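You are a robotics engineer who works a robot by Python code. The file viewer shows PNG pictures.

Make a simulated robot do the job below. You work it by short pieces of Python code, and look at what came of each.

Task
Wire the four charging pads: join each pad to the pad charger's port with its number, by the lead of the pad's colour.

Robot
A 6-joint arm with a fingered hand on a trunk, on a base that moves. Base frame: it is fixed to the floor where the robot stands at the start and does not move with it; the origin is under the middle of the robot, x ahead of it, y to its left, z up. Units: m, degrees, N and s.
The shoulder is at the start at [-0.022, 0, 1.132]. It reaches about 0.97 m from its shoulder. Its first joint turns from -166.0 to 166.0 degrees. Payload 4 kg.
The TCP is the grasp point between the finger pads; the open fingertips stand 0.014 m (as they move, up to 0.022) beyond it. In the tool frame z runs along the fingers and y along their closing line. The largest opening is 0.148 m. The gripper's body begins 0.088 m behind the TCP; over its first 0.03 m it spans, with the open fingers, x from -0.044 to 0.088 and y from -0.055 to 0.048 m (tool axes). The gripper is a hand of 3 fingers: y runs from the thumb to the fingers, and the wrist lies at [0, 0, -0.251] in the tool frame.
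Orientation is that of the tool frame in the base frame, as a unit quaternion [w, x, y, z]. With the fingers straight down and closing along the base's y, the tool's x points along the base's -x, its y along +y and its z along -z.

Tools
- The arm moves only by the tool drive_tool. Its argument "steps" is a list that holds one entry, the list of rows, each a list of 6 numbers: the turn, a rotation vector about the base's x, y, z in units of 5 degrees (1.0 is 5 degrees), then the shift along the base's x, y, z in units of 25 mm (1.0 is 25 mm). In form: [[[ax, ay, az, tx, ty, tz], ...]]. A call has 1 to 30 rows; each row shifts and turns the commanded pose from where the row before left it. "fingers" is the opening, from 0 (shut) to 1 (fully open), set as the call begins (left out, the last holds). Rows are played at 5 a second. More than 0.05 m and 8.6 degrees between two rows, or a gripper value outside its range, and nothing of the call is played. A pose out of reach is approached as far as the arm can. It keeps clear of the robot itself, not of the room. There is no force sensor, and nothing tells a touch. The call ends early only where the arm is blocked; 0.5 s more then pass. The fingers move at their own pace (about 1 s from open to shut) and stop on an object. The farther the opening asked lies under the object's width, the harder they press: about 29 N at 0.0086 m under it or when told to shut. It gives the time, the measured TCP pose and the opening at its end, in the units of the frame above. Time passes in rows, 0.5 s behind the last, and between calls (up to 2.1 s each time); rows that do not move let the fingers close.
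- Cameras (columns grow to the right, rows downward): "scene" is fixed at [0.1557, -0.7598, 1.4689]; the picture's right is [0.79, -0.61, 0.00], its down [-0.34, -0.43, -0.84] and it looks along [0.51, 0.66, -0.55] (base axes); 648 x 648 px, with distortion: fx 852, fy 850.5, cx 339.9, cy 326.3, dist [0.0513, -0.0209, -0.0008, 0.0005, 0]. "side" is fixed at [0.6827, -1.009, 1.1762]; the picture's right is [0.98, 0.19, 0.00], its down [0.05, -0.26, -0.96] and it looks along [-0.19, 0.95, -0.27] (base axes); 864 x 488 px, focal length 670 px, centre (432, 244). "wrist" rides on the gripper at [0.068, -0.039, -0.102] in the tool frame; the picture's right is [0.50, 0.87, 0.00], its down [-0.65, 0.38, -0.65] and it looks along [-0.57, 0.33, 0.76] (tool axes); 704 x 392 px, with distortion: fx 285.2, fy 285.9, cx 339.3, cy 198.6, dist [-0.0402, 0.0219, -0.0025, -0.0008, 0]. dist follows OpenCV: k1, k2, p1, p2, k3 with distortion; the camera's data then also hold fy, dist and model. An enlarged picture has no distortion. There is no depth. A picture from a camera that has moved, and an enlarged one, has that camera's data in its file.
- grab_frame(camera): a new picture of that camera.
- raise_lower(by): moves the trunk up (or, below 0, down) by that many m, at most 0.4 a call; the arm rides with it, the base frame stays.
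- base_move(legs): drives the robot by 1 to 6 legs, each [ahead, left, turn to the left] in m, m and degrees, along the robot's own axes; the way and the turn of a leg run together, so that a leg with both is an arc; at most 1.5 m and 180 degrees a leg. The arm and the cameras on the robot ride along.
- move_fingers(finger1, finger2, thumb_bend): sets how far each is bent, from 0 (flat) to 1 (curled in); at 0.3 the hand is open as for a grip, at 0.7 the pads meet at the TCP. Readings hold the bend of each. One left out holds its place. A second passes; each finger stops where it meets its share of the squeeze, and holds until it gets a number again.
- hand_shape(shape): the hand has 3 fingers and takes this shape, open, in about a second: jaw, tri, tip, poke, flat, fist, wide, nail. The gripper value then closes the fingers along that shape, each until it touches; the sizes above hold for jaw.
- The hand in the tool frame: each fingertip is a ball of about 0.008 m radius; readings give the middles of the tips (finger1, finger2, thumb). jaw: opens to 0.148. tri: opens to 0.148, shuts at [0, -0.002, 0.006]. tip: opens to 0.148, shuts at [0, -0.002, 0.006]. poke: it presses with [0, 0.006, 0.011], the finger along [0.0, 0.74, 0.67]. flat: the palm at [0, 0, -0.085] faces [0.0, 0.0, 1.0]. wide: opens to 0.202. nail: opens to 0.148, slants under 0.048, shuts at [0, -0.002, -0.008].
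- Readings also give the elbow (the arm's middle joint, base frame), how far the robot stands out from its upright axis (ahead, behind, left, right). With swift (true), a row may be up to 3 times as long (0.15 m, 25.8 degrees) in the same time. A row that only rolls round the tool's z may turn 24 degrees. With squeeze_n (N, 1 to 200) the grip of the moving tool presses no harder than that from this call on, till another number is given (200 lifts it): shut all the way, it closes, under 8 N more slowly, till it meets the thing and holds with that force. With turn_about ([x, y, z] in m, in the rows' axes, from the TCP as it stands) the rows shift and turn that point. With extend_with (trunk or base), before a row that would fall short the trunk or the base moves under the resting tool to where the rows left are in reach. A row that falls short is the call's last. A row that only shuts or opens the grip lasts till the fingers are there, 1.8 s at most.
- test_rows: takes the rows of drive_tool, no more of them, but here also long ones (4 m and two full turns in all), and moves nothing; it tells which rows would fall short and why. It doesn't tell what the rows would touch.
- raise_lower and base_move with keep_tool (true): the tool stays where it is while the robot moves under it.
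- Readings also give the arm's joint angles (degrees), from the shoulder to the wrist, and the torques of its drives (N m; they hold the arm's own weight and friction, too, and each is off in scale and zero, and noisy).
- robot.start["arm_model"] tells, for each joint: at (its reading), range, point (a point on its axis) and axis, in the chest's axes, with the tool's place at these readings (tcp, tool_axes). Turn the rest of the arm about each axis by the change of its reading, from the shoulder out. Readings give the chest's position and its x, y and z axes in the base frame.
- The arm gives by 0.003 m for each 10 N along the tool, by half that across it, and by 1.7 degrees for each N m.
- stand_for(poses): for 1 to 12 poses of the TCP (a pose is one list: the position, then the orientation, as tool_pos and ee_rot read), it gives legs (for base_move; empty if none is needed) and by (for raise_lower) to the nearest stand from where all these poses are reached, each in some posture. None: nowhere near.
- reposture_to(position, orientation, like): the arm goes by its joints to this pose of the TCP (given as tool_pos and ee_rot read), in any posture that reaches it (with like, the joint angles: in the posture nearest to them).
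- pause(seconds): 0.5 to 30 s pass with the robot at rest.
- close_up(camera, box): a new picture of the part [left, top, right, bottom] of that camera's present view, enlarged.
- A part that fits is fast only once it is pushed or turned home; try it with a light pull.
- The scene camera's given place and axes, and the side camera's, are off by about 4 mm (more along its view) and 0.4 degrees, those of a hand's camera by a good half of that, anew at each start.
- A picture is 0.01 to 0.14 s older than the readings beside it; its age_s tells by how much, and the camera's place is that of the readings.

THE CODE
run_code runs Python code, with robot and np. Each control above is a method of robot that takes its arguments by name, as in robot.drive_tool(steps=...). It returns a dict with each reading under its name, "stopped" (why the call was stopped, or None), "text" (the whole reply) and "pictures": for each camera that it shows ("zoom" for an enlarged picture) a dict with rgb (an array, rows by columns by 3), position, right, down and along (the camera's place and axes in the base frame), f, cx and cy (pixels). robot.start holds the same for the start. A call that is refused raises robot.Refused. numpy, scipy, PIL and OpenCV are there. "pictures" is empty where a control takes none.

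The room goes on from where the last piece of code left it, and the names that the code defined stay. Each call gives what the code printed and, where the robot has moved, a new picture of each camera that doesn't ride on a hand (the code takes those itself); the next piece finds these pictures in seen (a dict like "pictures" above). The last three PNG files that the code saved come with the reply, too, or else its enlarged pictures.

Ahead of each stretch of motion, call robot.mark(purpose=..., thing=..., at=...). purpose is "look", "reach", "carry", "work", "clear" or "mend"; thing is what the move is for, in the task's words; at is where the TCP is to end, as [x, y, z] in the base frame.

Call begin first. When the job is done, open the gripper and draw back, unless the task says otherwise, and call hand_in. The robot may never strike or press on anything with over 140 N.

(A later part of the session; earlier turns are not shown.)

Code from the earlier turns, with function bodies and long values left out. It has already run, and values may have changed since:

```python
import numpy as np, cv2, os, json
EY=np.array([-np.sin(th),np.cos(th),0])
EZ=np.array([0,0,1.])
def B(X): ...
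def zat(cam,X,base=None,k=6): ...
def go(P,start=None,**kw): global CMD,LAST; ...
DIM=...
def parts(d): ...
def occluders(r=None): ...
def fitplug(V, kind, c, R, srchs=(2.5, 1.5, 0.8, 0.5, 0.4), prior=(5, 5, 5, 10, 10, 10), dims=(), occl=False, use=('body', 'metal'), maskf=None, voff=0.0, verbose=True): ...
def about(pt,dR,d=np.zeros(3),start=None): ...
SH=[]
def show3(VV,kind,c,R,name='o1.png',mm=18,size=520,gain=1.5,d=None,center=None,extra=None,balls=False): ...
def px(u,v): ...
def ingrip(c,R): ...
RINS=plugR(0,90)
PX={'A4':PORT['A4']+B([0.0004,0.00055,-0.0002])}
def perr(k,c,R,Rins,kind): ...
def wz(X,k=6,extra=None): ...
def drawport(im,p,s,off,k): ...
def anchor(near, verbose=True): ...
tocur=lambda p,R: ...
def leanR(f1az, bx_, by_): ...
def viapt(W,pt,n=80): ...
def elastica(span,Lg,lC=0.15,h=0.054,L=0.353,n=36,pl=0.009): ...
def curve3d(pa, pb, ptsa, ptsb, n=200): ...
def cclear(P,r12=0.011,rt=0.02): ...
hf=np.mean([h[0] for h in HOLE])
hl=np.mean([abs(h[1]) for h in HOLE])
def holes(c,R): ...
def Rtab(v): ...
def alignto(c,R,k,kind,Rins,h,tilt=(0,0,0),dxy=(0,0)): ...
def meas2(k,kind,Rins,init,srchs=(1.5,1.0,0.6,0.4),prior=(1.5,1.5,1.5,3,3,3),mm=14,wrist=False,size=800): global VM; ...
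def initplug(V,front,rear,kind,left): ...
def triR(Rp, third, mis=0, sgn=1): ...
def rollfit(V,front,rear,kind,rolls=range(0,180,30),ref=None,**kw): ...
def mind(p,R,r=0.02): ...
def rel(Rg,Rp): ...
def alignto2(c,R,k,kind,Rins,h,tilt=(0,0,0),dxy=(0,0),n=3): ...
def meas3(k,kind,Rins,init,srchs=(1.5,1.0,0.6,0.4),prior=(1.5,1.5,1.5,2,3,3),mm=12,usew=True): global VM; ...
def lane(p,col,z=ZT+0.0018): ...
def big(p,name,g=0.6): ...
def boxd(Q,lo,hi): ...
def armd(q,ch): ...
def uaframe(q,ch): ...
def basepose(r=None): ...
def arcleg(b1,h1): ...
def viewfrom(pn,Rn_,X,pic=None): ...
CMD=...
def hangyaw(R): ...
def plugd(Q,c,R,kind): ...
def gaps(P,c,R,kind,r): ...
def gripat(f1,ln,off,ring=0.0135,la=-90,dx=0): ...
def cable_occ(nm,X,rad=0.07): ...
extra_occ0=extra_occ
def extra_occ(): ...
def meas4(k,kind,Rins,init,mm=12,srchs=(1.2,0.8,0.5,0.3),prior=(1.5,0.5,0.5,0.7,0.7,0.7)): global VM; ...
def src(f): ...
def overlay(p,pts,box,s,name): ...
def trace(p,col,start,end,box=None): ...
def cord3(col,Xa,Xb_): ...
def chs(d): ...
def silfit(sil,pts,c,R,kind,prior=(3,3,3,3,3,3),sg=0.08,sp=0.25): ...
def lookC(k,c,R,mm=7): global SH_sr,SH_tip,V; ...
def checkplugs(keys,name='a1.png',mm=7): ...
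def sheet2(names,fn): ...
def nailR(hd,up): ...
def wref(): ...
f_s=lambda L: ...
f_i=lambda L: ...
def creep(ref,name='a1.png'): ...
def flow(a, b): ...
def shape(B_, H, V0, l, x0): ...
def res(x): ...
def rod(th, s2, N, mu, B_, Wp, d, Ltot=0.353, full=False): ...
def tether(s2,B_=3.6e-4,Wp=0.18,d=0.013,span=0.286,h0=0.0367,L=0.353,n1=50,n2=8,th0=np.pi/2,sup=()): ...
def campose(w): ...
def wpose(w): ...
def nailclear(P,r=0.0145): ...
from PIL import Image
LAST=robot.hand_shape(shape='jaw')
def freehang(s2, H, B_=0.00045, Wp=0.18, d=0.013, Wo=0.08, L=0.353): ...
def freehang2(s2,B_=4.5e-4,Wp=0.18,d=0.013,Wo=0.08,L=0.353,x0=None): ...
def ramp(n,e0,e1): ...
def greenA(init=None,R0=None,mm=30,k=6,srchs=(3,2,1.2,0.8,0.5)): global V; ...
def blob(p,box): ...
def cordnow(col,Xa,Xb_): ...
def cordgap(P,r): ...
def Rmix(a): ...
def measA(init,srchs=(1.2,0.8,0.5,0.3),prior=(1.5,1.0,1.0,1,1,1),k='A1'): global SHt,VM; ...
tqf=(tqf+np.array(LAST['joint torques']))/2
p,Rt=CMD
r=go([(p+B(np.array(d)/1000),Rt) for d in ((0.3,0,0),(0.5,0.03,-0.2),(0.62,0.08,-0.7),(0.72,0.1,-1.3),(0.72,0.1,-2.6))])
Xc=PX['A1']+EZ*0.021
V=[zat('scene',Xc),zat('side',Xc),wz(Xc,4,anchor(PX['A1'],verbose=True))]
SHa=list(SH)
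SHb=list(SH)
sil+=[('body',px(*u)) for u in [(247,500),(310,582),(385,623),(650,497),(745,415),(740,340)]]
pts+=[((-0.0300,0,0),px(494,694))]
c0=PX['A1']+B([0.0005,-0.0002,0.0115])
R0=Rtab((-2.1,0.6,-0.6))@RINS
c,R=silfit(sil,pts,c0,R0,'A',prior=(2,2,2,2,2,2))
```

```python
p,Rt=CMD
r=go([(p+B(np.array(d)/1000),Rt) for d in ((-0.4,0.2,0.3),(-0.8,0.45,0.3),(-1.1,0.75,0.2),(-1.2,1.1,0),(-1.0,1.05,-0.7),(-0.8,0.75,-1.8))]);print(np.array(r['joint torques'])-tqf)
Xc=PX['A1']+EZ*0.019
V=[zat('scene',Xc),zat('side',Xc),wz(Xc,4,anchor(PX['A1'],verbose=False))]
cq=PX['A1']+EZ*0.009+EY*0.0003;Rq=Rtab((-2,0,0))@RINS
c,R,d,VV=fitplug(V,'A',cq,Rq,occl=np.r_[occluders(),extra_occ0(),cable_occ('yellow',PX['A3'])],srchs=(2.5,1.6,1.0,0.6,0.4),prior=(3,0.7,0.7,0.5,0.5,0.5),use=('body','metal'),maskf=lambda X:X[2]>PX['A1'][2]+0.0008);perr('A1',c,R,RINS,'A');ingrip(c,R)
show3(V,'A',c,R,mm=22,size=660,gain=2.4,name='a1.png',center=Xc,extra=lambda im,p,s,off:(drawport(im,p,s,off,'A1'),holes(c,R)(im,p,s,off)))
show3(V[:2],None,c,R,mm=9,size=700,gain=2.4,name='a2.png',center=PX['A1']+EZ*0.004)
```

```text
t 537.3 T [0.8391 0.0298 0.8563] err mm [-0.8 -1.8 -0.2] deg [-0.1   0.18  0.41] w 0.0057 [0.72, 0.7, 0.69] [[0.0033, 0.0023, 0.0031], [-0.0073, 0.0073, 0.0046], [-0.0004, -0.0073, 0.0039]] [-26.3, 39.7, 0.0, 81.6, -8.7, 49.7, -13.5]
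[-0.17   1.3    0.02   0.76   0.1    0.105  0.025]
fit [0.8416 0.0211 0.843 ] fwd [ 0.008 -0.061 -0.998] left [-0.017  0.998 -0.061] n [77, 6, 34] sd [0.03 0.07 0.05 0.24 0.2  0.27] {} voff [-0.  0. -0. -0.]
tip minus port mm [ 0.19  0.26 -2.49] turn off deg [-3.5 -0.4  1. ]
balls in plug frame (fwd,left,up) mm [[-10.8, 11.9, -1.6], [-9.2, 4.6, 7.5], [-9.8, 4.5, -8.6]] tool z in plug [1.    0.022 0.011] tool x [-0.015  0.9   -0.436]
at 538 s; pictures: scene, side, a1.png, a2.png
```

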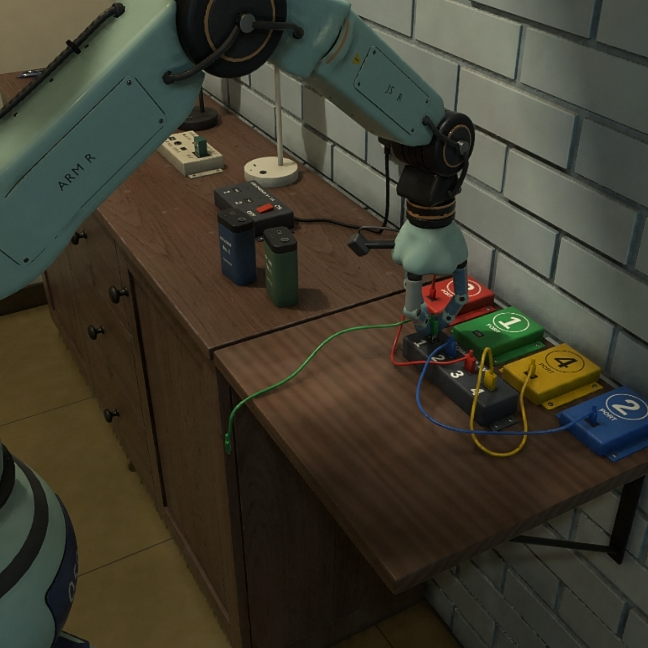

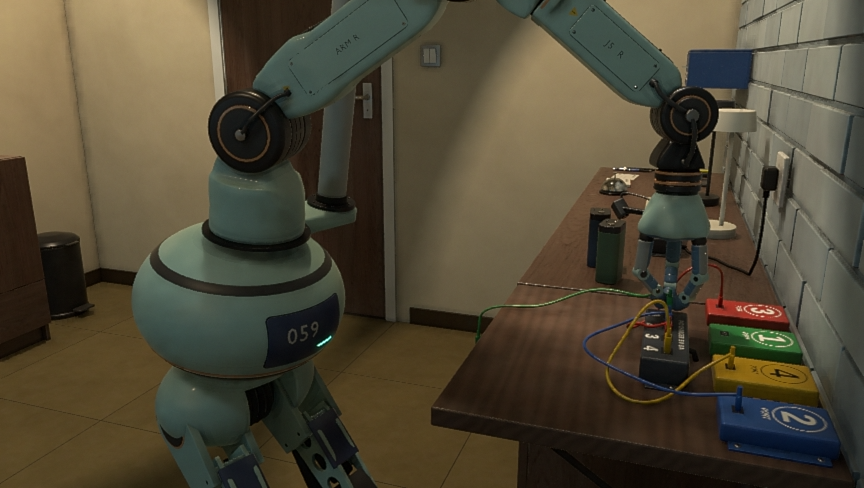

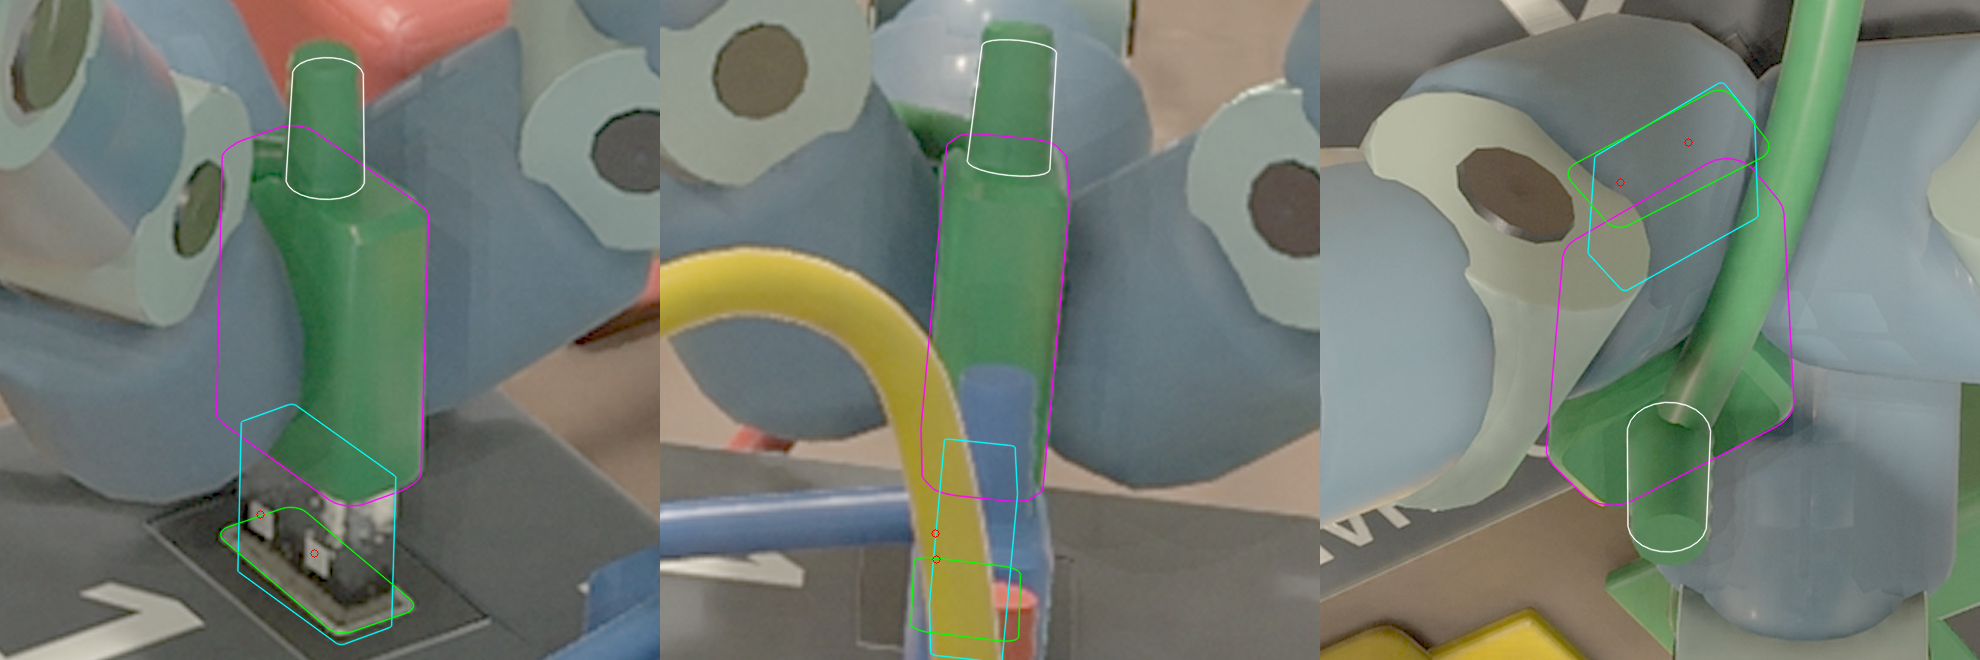

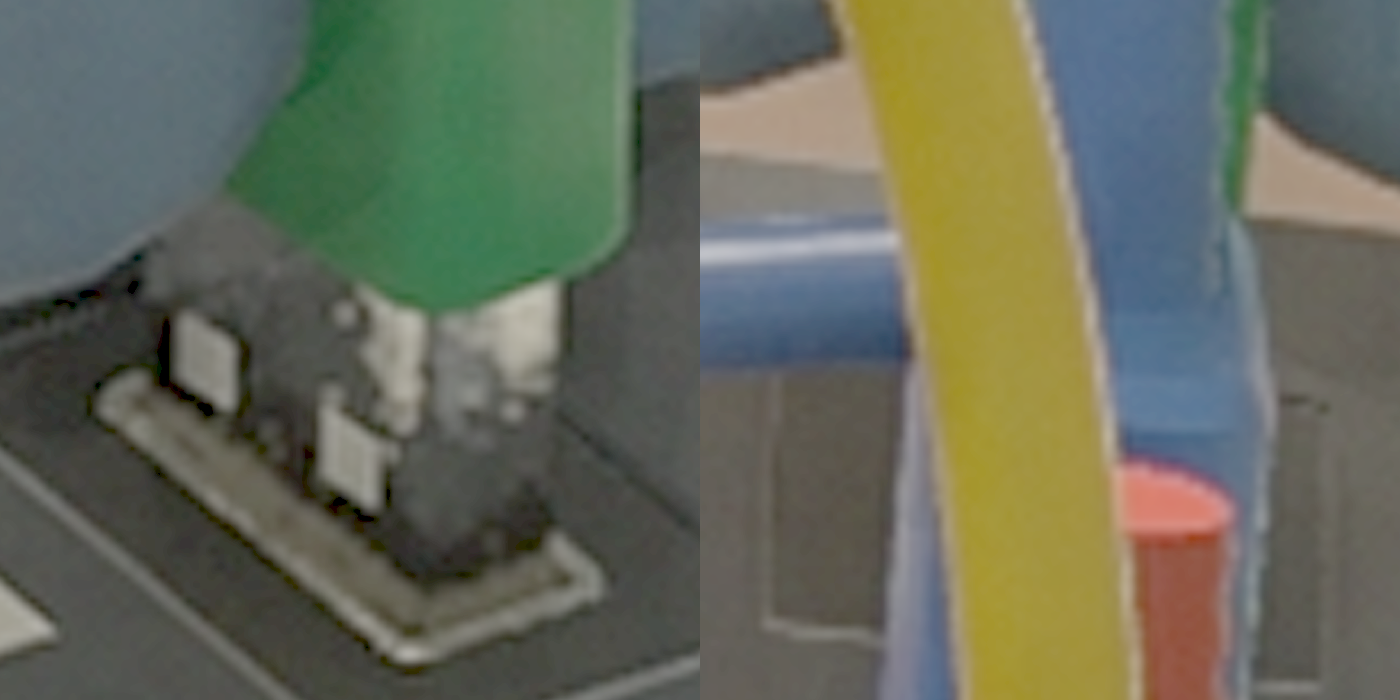

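```python
m=PX['A1']-EZ*0.001
P=[about(m,Rtab((2.2*a_,0,-0.5*a_)),B(np.array([0.1,0,-d_])/1000)) for a_,d_ in ((0.4,1.2),(0.8,3),(1,5),(1,7),(1,8.5))]
r=go(P);print(np.array(r['joint torques'])-tqf)
def lookA(depth,sr=(2.5,1.6,1.0,0.6,0.4)):
    global V
    Xc=PX['A1']+EZ*(0.021-depth)
    V=[zat('scene',Xc),zat('side',Xc),wz(Xc,4,anchor(PX['A1'],verbose=False))]
    cq=PX['A1']+EZ*(0.0116-depth);Rq=RINS
    c,R,d,VV=fitplug(V,'A',cq,Rq,occl=np.r_[occluders(),extra_occ0(),cable_occ('yellow',PX['A3'])],srchs=sr,prior=(3,0.5,0.5,0.5,0.7,0.7),use=('body',),maskf=lambda X:X[2]>PX['A1'][2]+0.0008);perr('A1',c,R,RINS,'A');ingrip(c,R)
    show3(V,'A',c,R,mm=22,size=660,gain=2.4,name='a1.png',center=Xc,extra=lambda im,p,s,off:(drawport(im,p,s,off,'A1')))
    show3(V[:2],None,c,R,mm=14,size=700,gain=2.4,name='a2.png',center=PX['A1']+EZ*0.006)
    return c,R
c,R=lookA(0.0075)
```

```text
t 539.0 T [0.8404 0.0284 0.8517] err mm [ 0.3 -2.4  3.3] deg [-0.19 -0.03  0.11] w 0.006 [0.72, 0.7, 0.69] [[0.0033, 0.0023, 0.0031], [-0.0059, 0.0066, 0.0042], [-0.0004, -0.0073, 0.0039]] [-25.2, 39.9, 0.0, 81.9, -5.7, 48.5, -15.4]
[ 0.05   5.14  -0.18   2.7   -0.23  -0.115  0.065]
fit [0.8419 0.021  0.8389] fwd [ 0.014 -0.029 -0.999] left [-0.022  0.999 -0.03 ] n [55, 1, 31] sd [0.03 0.1  0.08 0.29 0.3  0.37] {} voff [-0. -0. -0. -0.]
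tip minus port mm [ 0.56  0.5  -6.67] turn off deg [-1.7 -0.8  1.3]
balls in plug frame (fwd,left,up) mm [[-10.1, 11.1, -0.4], [-8.9, 4.6, 7.3], [-9.0, 3.7, -7.6]] tool z in plug [1.    0.027 0.009] tool x [-0.021  0.908 -0.419]
at 539 s; pictures: scene, side, a1.png, a2.png
```

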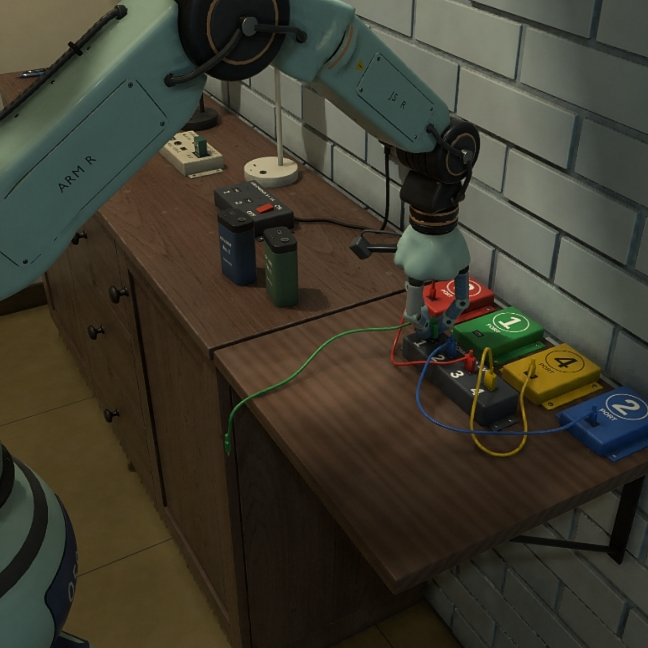

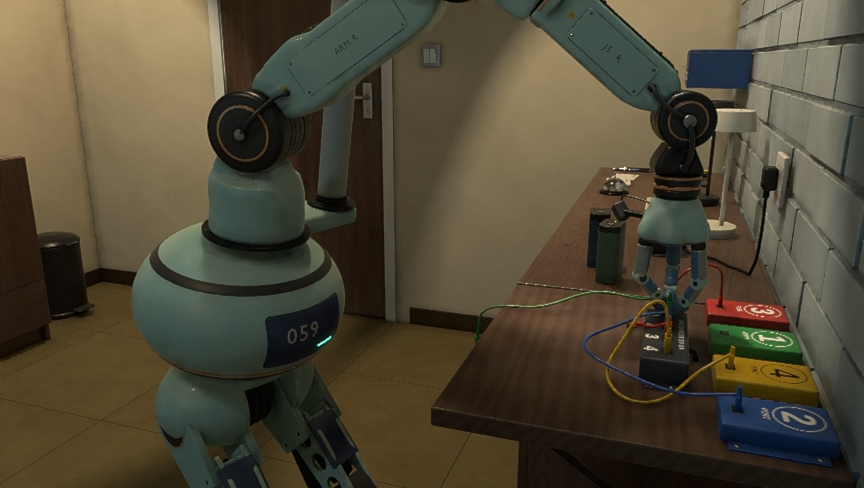

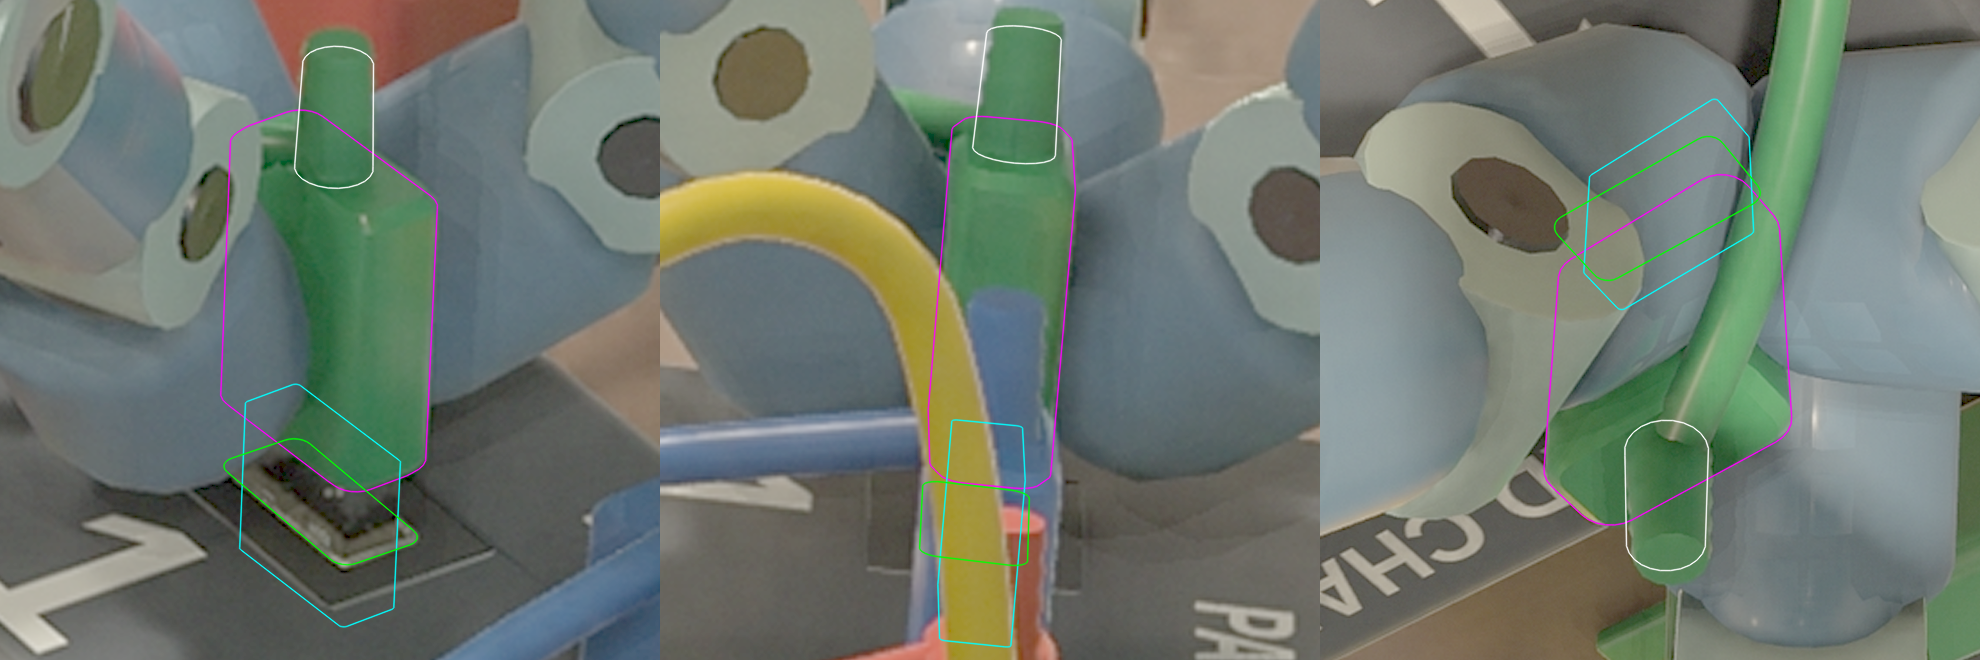

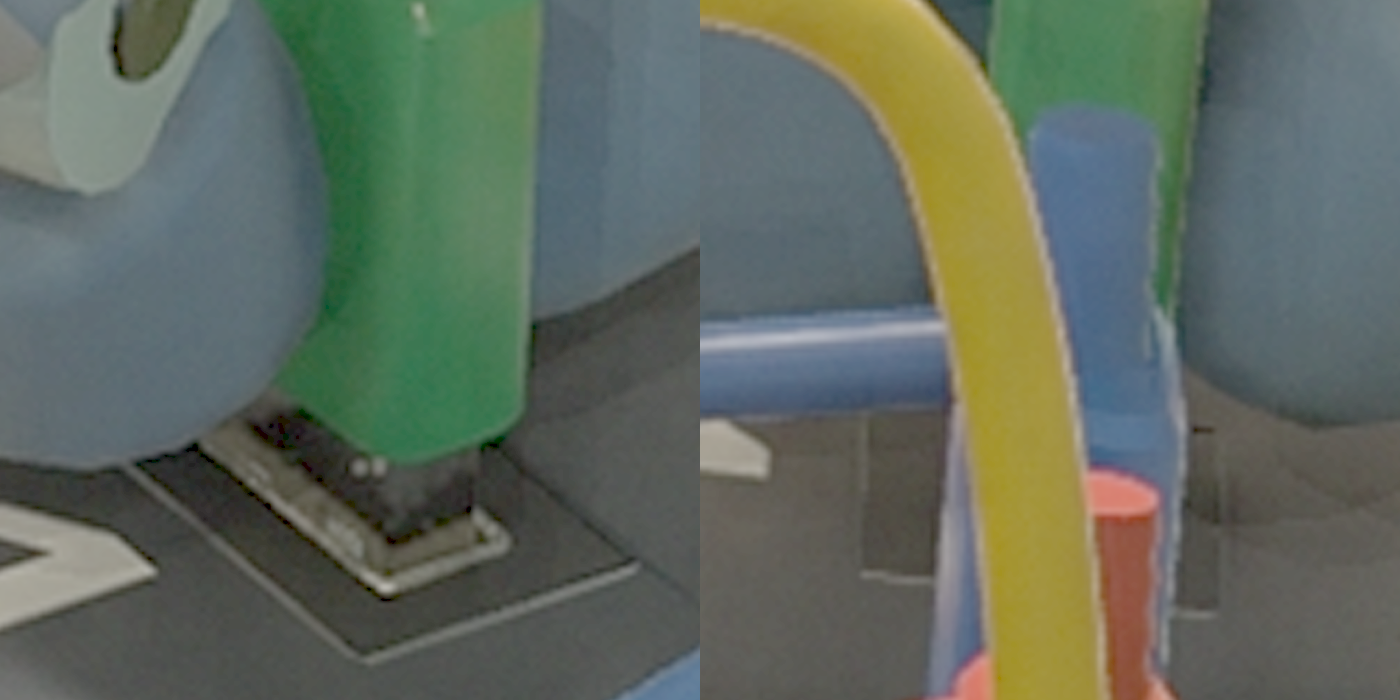

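```python
p,Rt=CMD
r=go([(p+EZ*0.002,Rt),(p+EZ*0.0038,Rt)]);print(np.array(r['joint torques'])-tqf)
go([(p+EZ*d,Rt) for d in (0.0038,0.0042,0.0065,0.009)],fingers=0.11)
c,R=lookA(0.0067)
```

```text
t 539.8 T [0.8403 0.0296 0.8526] err mm [ 0.1 -1.2  0.4] deg [-0.14  0.07  0.11] w 0.006 [0.72, 0.7, 0.69] [[0.0033, 0.0023, 0.0031], [-0.0059, 0.0066, 0.0042], [-0.0004, -0.0073, 0.0039]] [-25.2, 39.8, 0.0, 82.0, -5.6, 48.7, -15.5]
[-0.01   0.88   0.06   0.66   0.11  -0.005 -0.005]
t 541.5 T [0.84   0.0294 0.8567] err mm [-0.2 -1.3 -0.7] deg [-0.14  0.07  0.11] w 0.0157 [0.66, 0.65, 0.66] [[0.0137, 0.0076, 0.0058], [-0.0144, 0.0077, 0.0059], [-0.0001, -0.0161, 0.006]] [-25.2, 39.4, 0.0, 81.9, -5.5, 49.2, -15.6]
fit [0.8413 0.0206 0.8389] fwd [ 0.007 -0.033 -0.999] left [-0.019  0.999 -0.033] n [67, 20, 87] sd [0.03 0.03 0.04 0.17 0.13 0.14] {} voff [-0. -0.  0.  0.]
tip minus port mm [-0.15  0.03 -6.61] turn off deg [-1.9 -0.4  1.1]
balls in plug frame (fwd,left,up) mm [[-12.8, 24.1, 0.1], [-12.1, -1.3, 12.1], [-11.7, 1.6, -15.5]] tool z in plug [0.999 0.031 0.014] tool x [-0.022  0.906 -0.422]
at 542 s; pictures: scene, side, a1.png, a2.png
```

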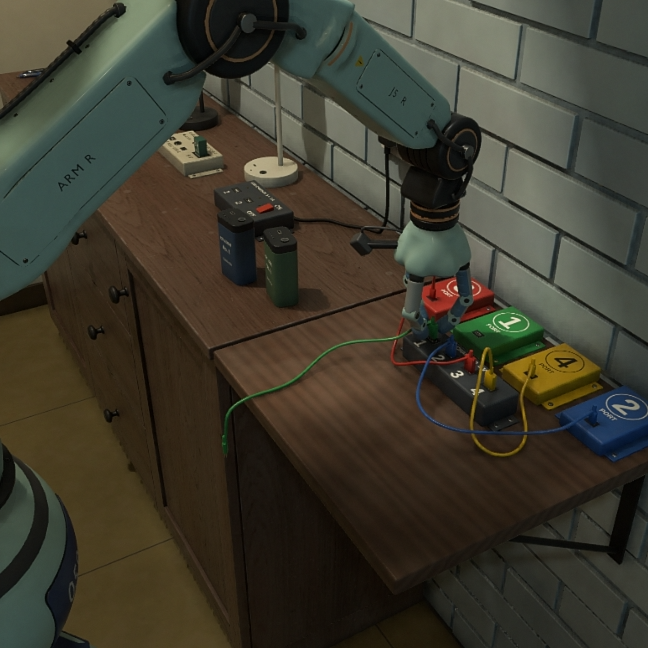

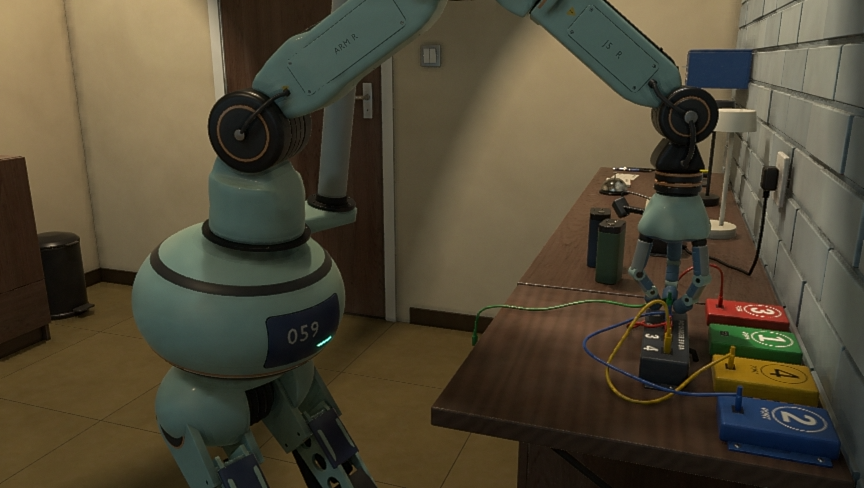

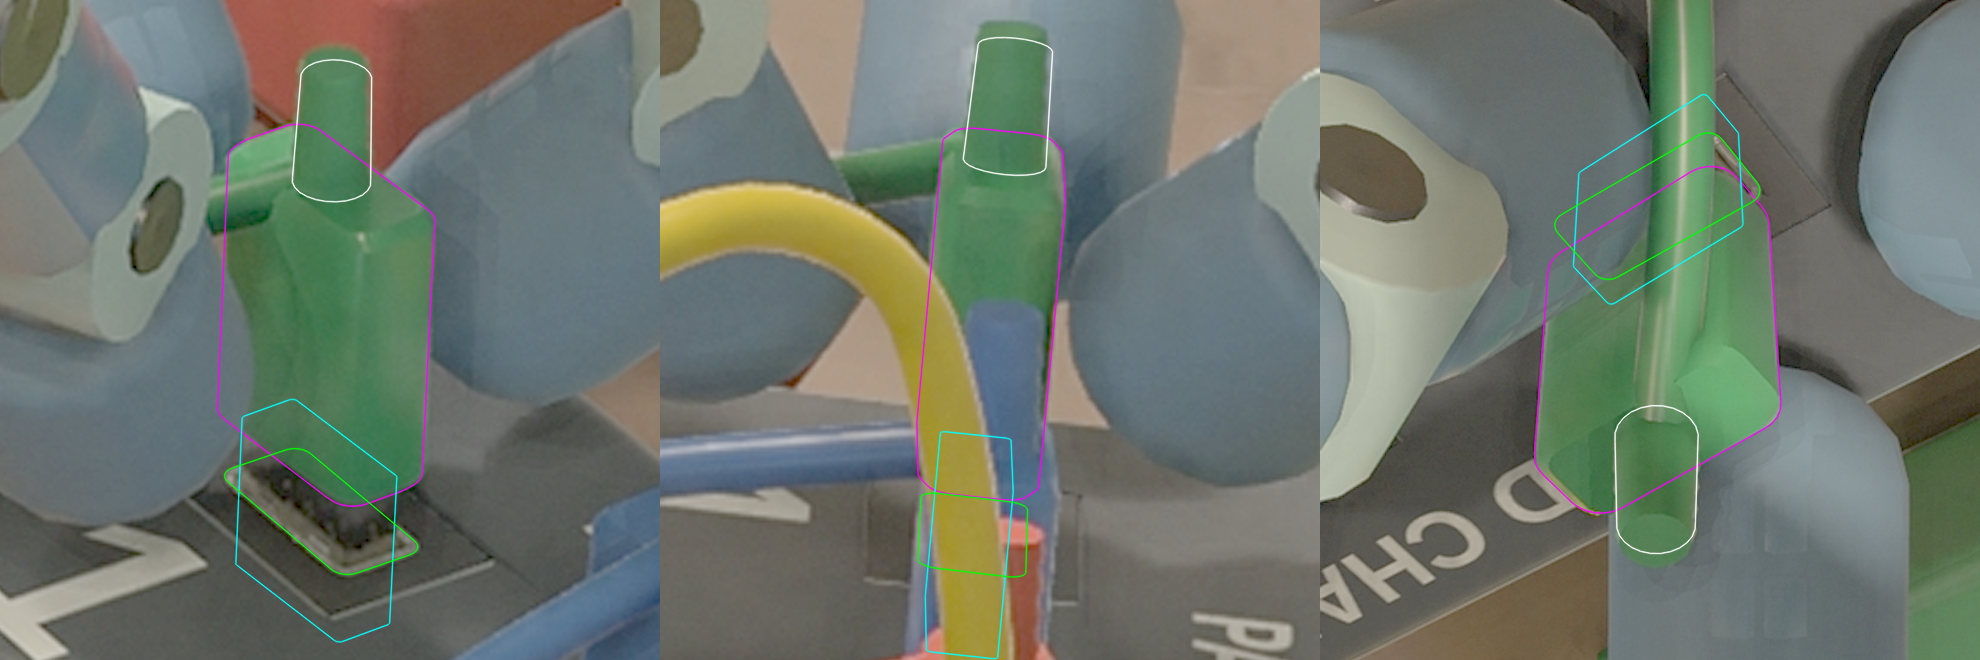

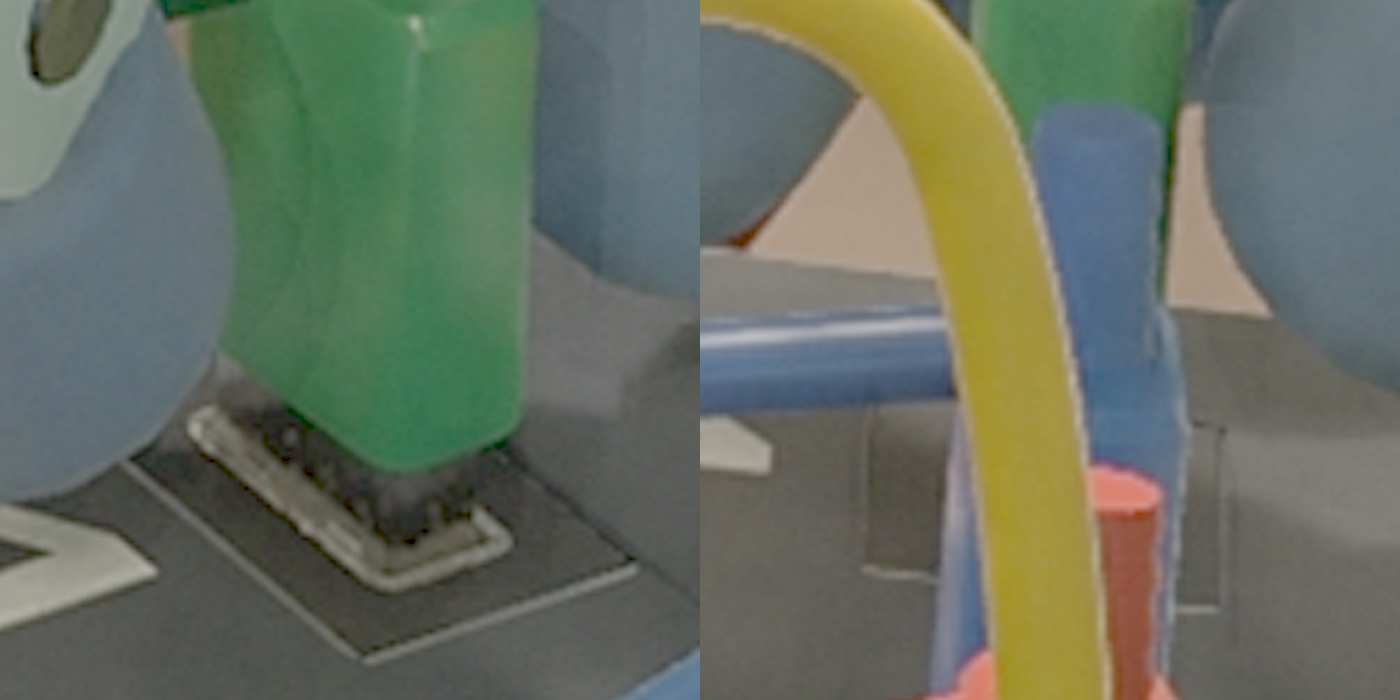

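```python
p,Rt=CMD
go([(p+B(np.array(d)/1000),Rt) for d in ((0.3,-2.2,0.5),(0.6,-4.3,1.0))])
tqf=np.array(LAST['joint torques'])
r=go([CMD]*3,fingers=0,squeeze_n=16);print(np.array(r['joint torques'])-tqf)
c,R=lookA(0.0067)
```

```text
t 542.5 T [0.841  0.0244 0.8585] err mm [ 0.3 -2.   0.1] deg [-0.03  0.27  0.11] w 0.0157 [0.66, 0.65, 0.66] [[0.0137, 0.0076, 0.0058], [-0.0144, 0.0077, 0.0059], [-0.0001, -0.0161, 0.006]] [-24.8, 39.3, 0.0, 81.9, -5.4, 49.3, -16.1]
t 543.9 T [0.8413 0.0244 0.8583] err mm [ 0.6 -2.1 -0.1] deg [-0.08  0.17  0.11] w 0.0024 [0.69, 0.68, 0.69] [[0.008, 0.0049, 0.0059], [-0.0086, 0.0069, 0.0063], [0.0002, -0.0094, 0.0061]] [-24.8, 39.3, 0.0, 81.8, -5.4, 49.3, -16.1]
[-0.03 -0.84 -0.39  0.37 -0.02  0.    0.03]
fit [0.8416 0.0204 0.8391] fwd [ 0.02  -0.016 -1.   ] left [-0.014  1.    -0.016] n [51, 2, 25] sd [0.05 0.11 0.09 0.3  0.3  0.37] {} voff [ 0.  0. -0. -0.]
tip minus port mm [ 0.27  0.01 -6.45] turn off deg [-0.9 -1.1  0.8]
balls in plug frame (fwd,left,up) mm [[-13.5, 13.1, 1.2], [-12.9, -1.0, 10.1], [-13.1, -0.0, -8.4]] tool z in plug [ 1.     0.016 -0.001] tool x [-0.015  0.904 -0.427]
at 544 s; pictures: scene, side, a1.png, a2.png
```

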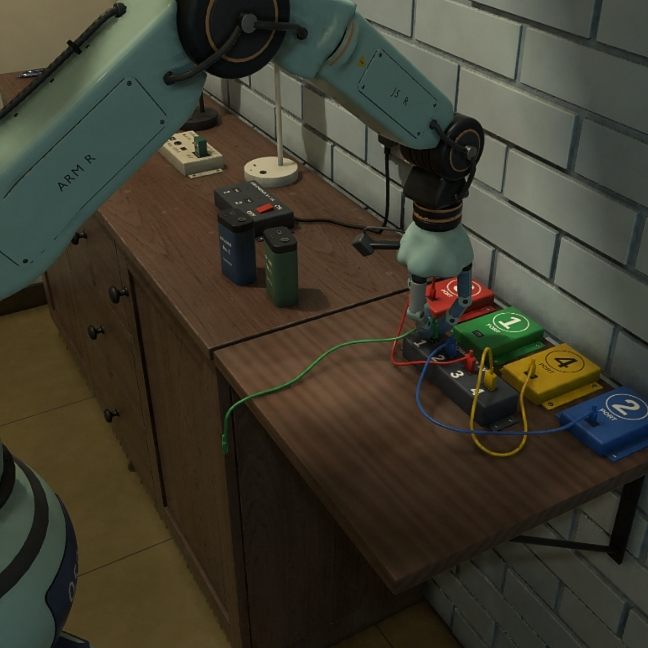

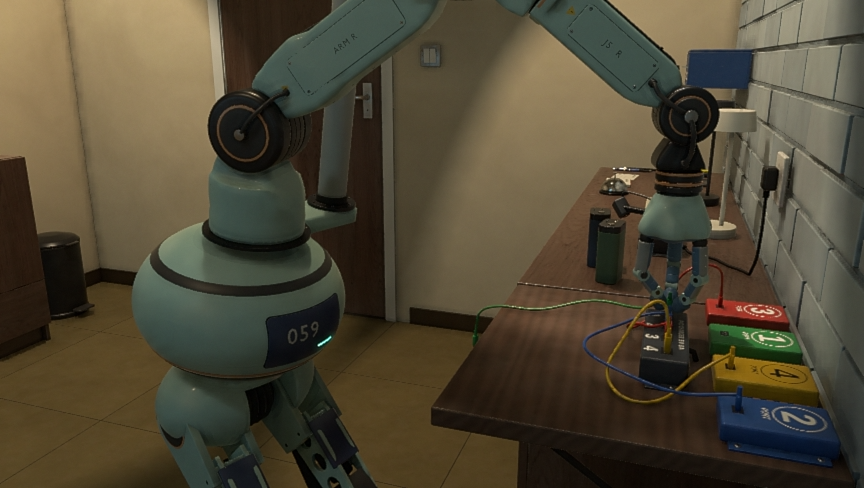

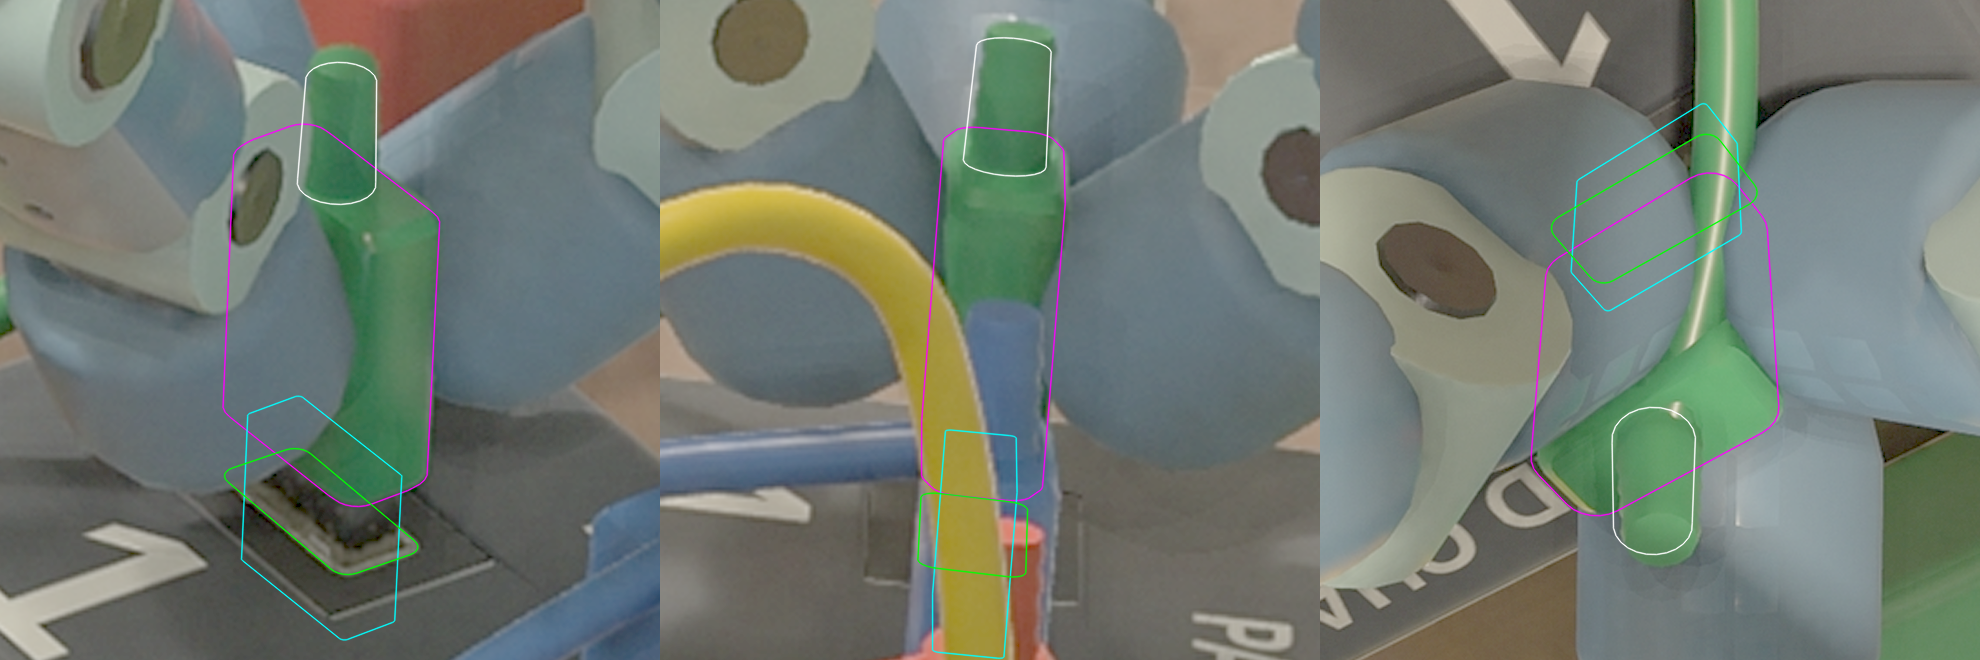

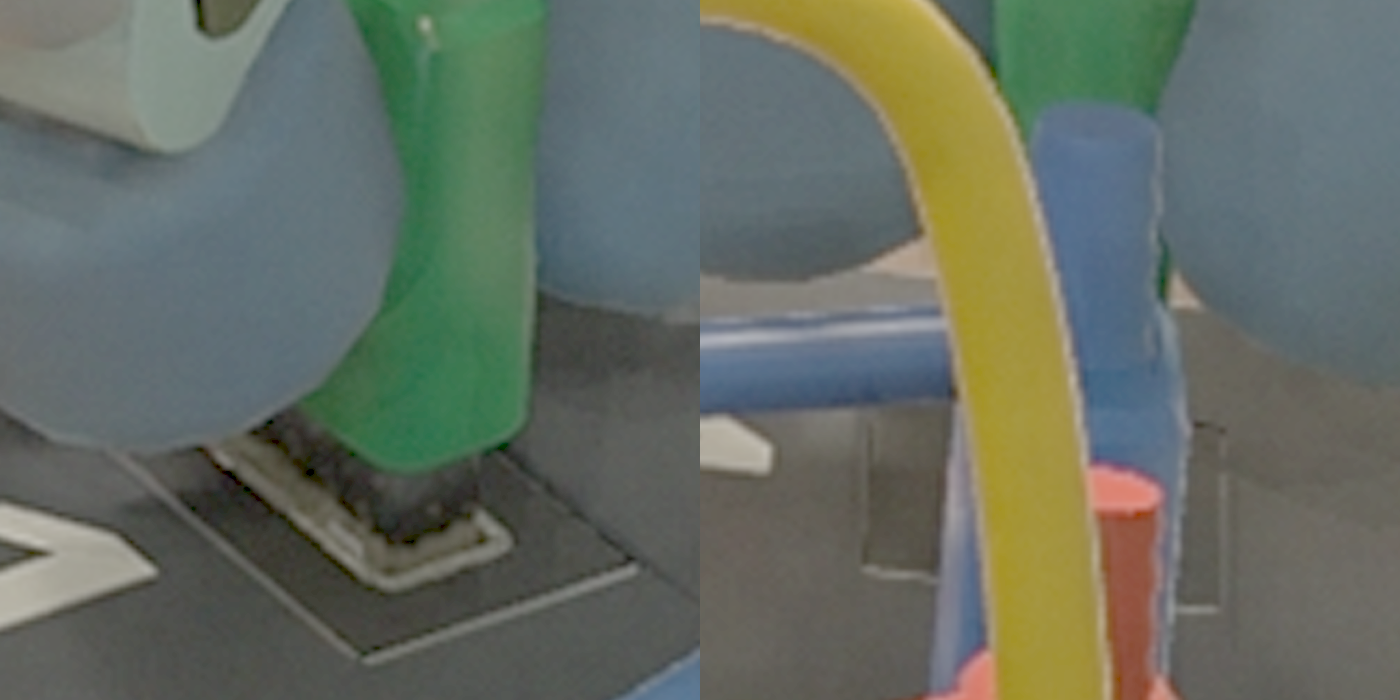

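```python
p,Rt=CMD
r=go([(p-EZ*d/1000,Rt) for d in (2,4.5,7,9,10.5)]);print(np.array(r['joint torques'])-tqf)
c,R=lookA(0.0112)
```

```text
t 545.8 T [0.8408 0.025  0.8531] err mm [ 0.1 -1.4  5.2] deg [-0.14  0.07  0.11] w 0.0024 [0.7, 0.69, 0.69] [[0.0069, 0.0047, 0.0062], [-0.0068, 0.007, 0.0061], [0.0009, -0.009, 0.0054]] [-24.8, 39.9, 0.0, 81.8, -5.5, 48.7, -16.0]
[ 0.46  5.2  -0.65  2.53  0.03 -0.52 -0.03]
fit [0.8422 0.0209 0.8344] fwd [ 0.001 -0.03  -1.   ] left [-0.025  0.999 -0.03 ] n [50, 1, 26] sd [0.05 0.11 0.1  0.36 0.34 0.4 ] {} voff [-0. -0. -0. -0.]
tip minus port mm [  0.66   0.41 -11.08] turn off deg [-1.7 -0.   1.4]
balls in plug frame (fwd,left,up) mm [[-12.8, 12.0, 0.2], [-12.8, 0.5, 8.0], [-13.1, 0.8, -9.7]] tool z in plug [0.999 0.028 0.02 ] tool x [-0.017  0.909 -0.417]
at 546 s; pictures: scene, side, a1.png, a2.png
```

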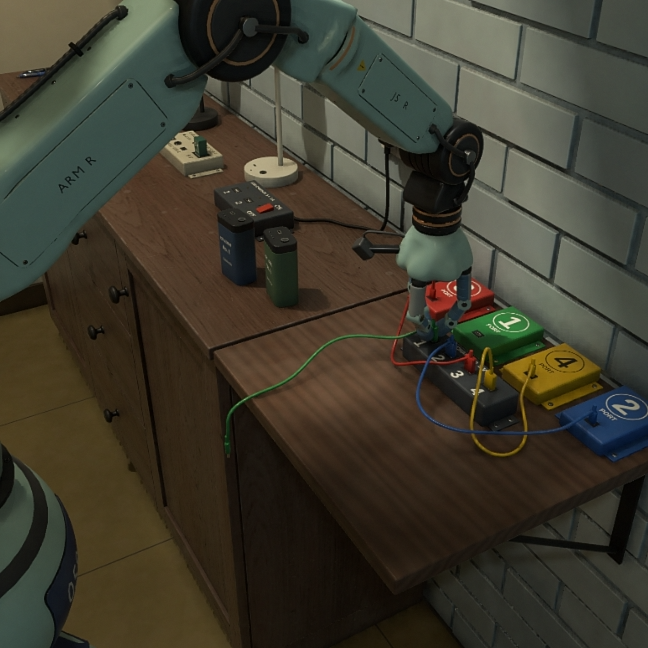

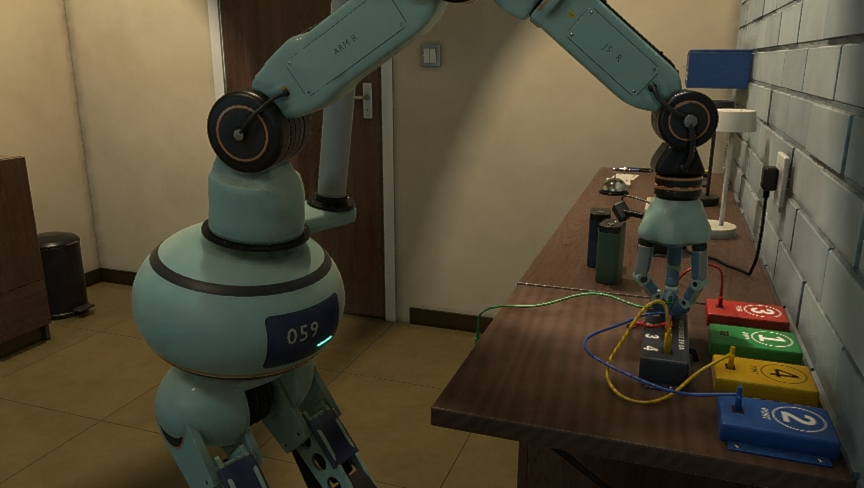

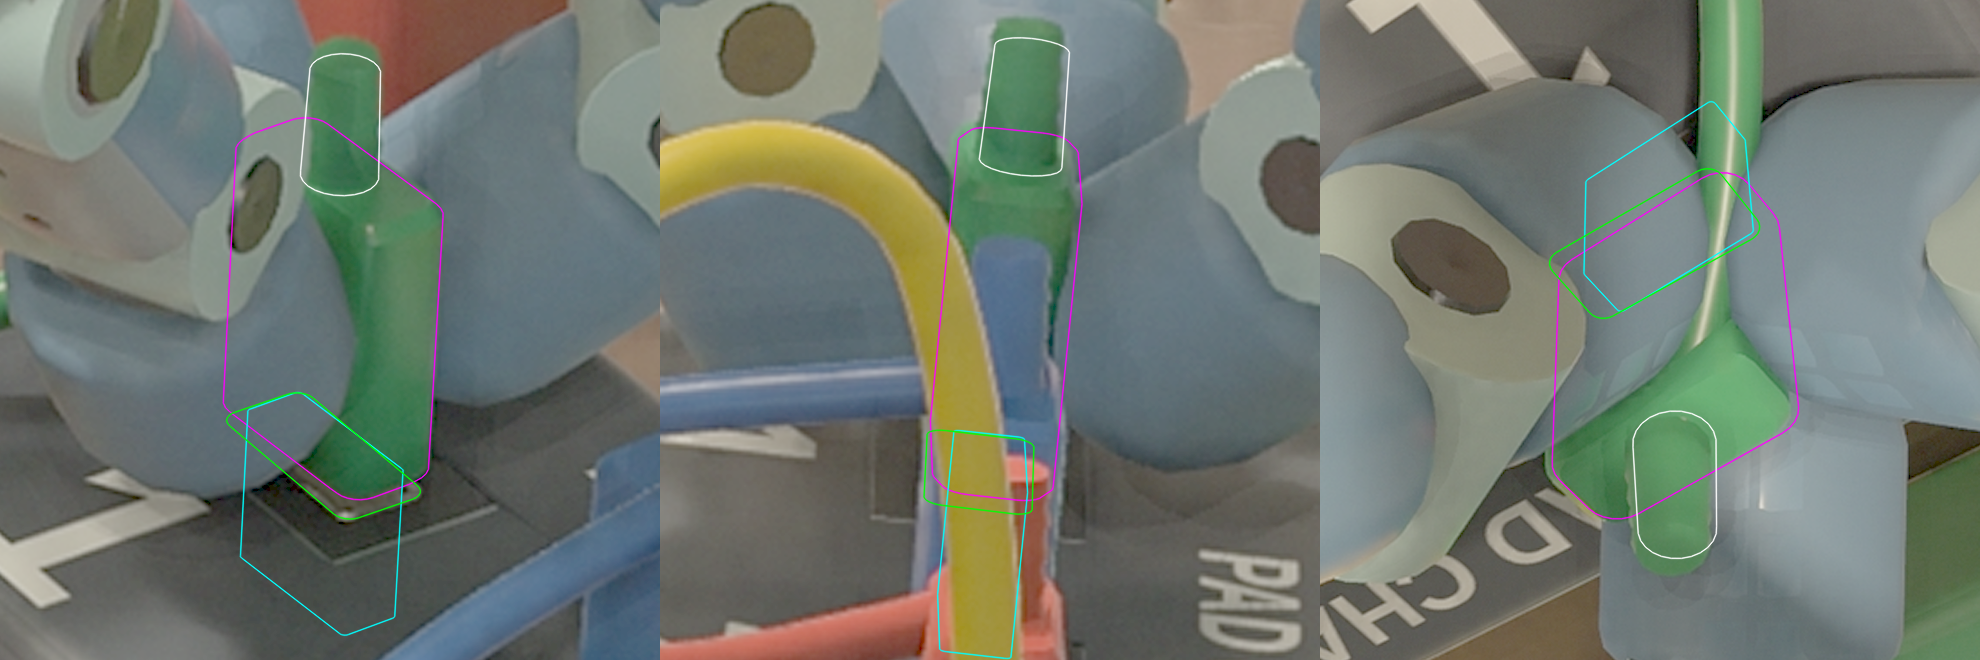

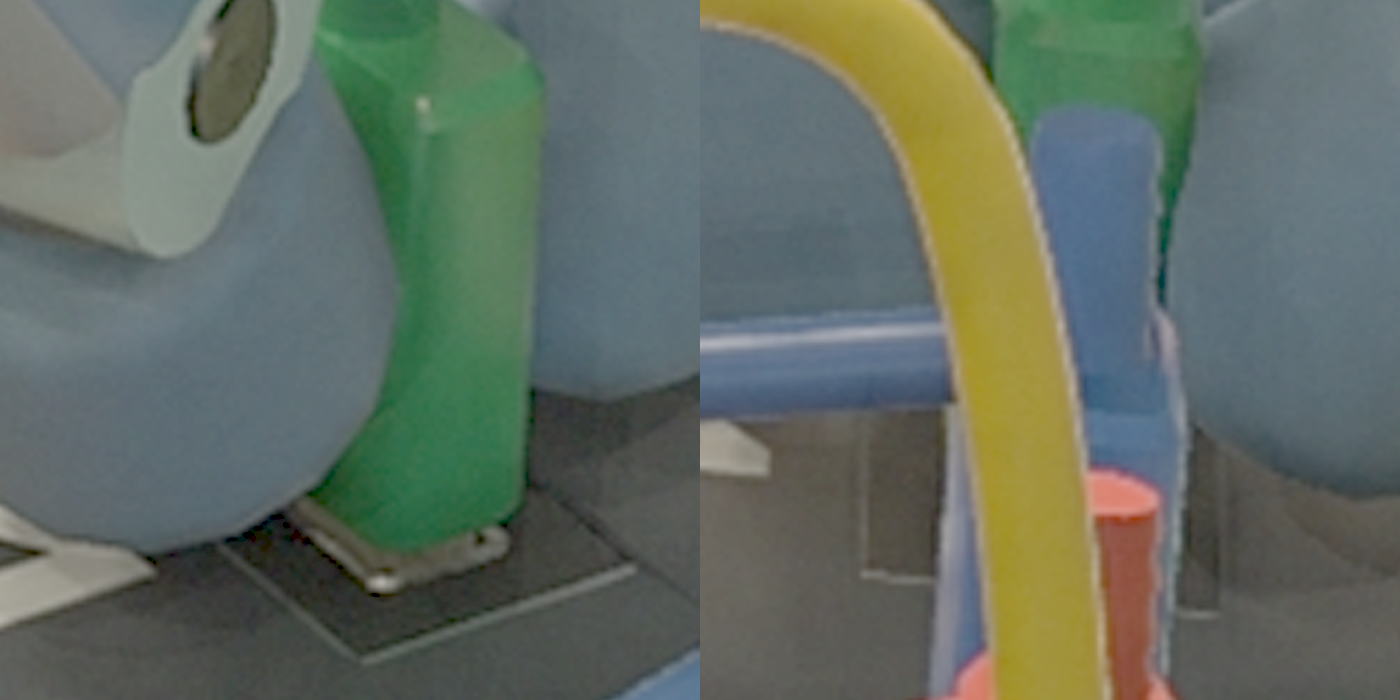

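```python
p,Rt=CMD
r=go([(p-EZ*d/1000-EY*0.0002*d/3.5,Rt) for d in (1.8,3.5)]);print(np.array(r['joint torques'])-tqf)
c,R=lookA(0.0116,sr=(1.2,0.8,0.5,0.3))
Vb=[zat('scene',PX[k]+EZ*0.004) for k in ('A1','A2')]
ims=[]
for v,k in zip(Vb,('A1','A2')):
    show3([v],None,c,R,mm=11,size=600,gain=2.6,name='a3.png',center=PX[k]+EZ*0.003);ims.append(np.array(Image.open('a3.png')))
Image.fromarray(np.concatenate(ims,1)).save('a3.png')
```

```text
t 547.1 T [0.8407 0.0236 0.8518] err mm [-0.  -2.7  7.4] deg [ 0.07 -0.04 -0.05] w 0.0024 [0.7, 0.69, 0.69] [[0.0069, 0.0047, 0.0062], [-0.0068, 0.007, 0.0061], [0.0009, -0.009, 0.0054]] [-24.7, 40.1, 0.0, 81.9, -5.5, 48.4, -16.0]
[ 1.    7.97 -0.22  3.61 -0.05 -0.56  0.  ]
fit [0.8419 0.0204 0.8336] fwd [ 0.003 -0.016 -1.   ] left [-0.014  1.    -0.016] n [46, 2, 26] sd [0.04 0.13 0.1  0.32 0.34 0.42] {} voff [-0. -0. -0. -0.]
tip minus port mm [  0.44   0.06 -11.94] turn off deg [-0.9 -0.2  0.8]
balls in plug frame (fwd,left,up) mm [[-12.2, 11.3, 0.3], [-12.3, -0.2, 8.2], [-12.7, 0.0, -9.5]] tool z in plug [1.    0.018 0.019] tool x [-0.008  0.905 -0.425]
at 547 s; pictures: scene, side, a1.png, a2.png, a3.png
```

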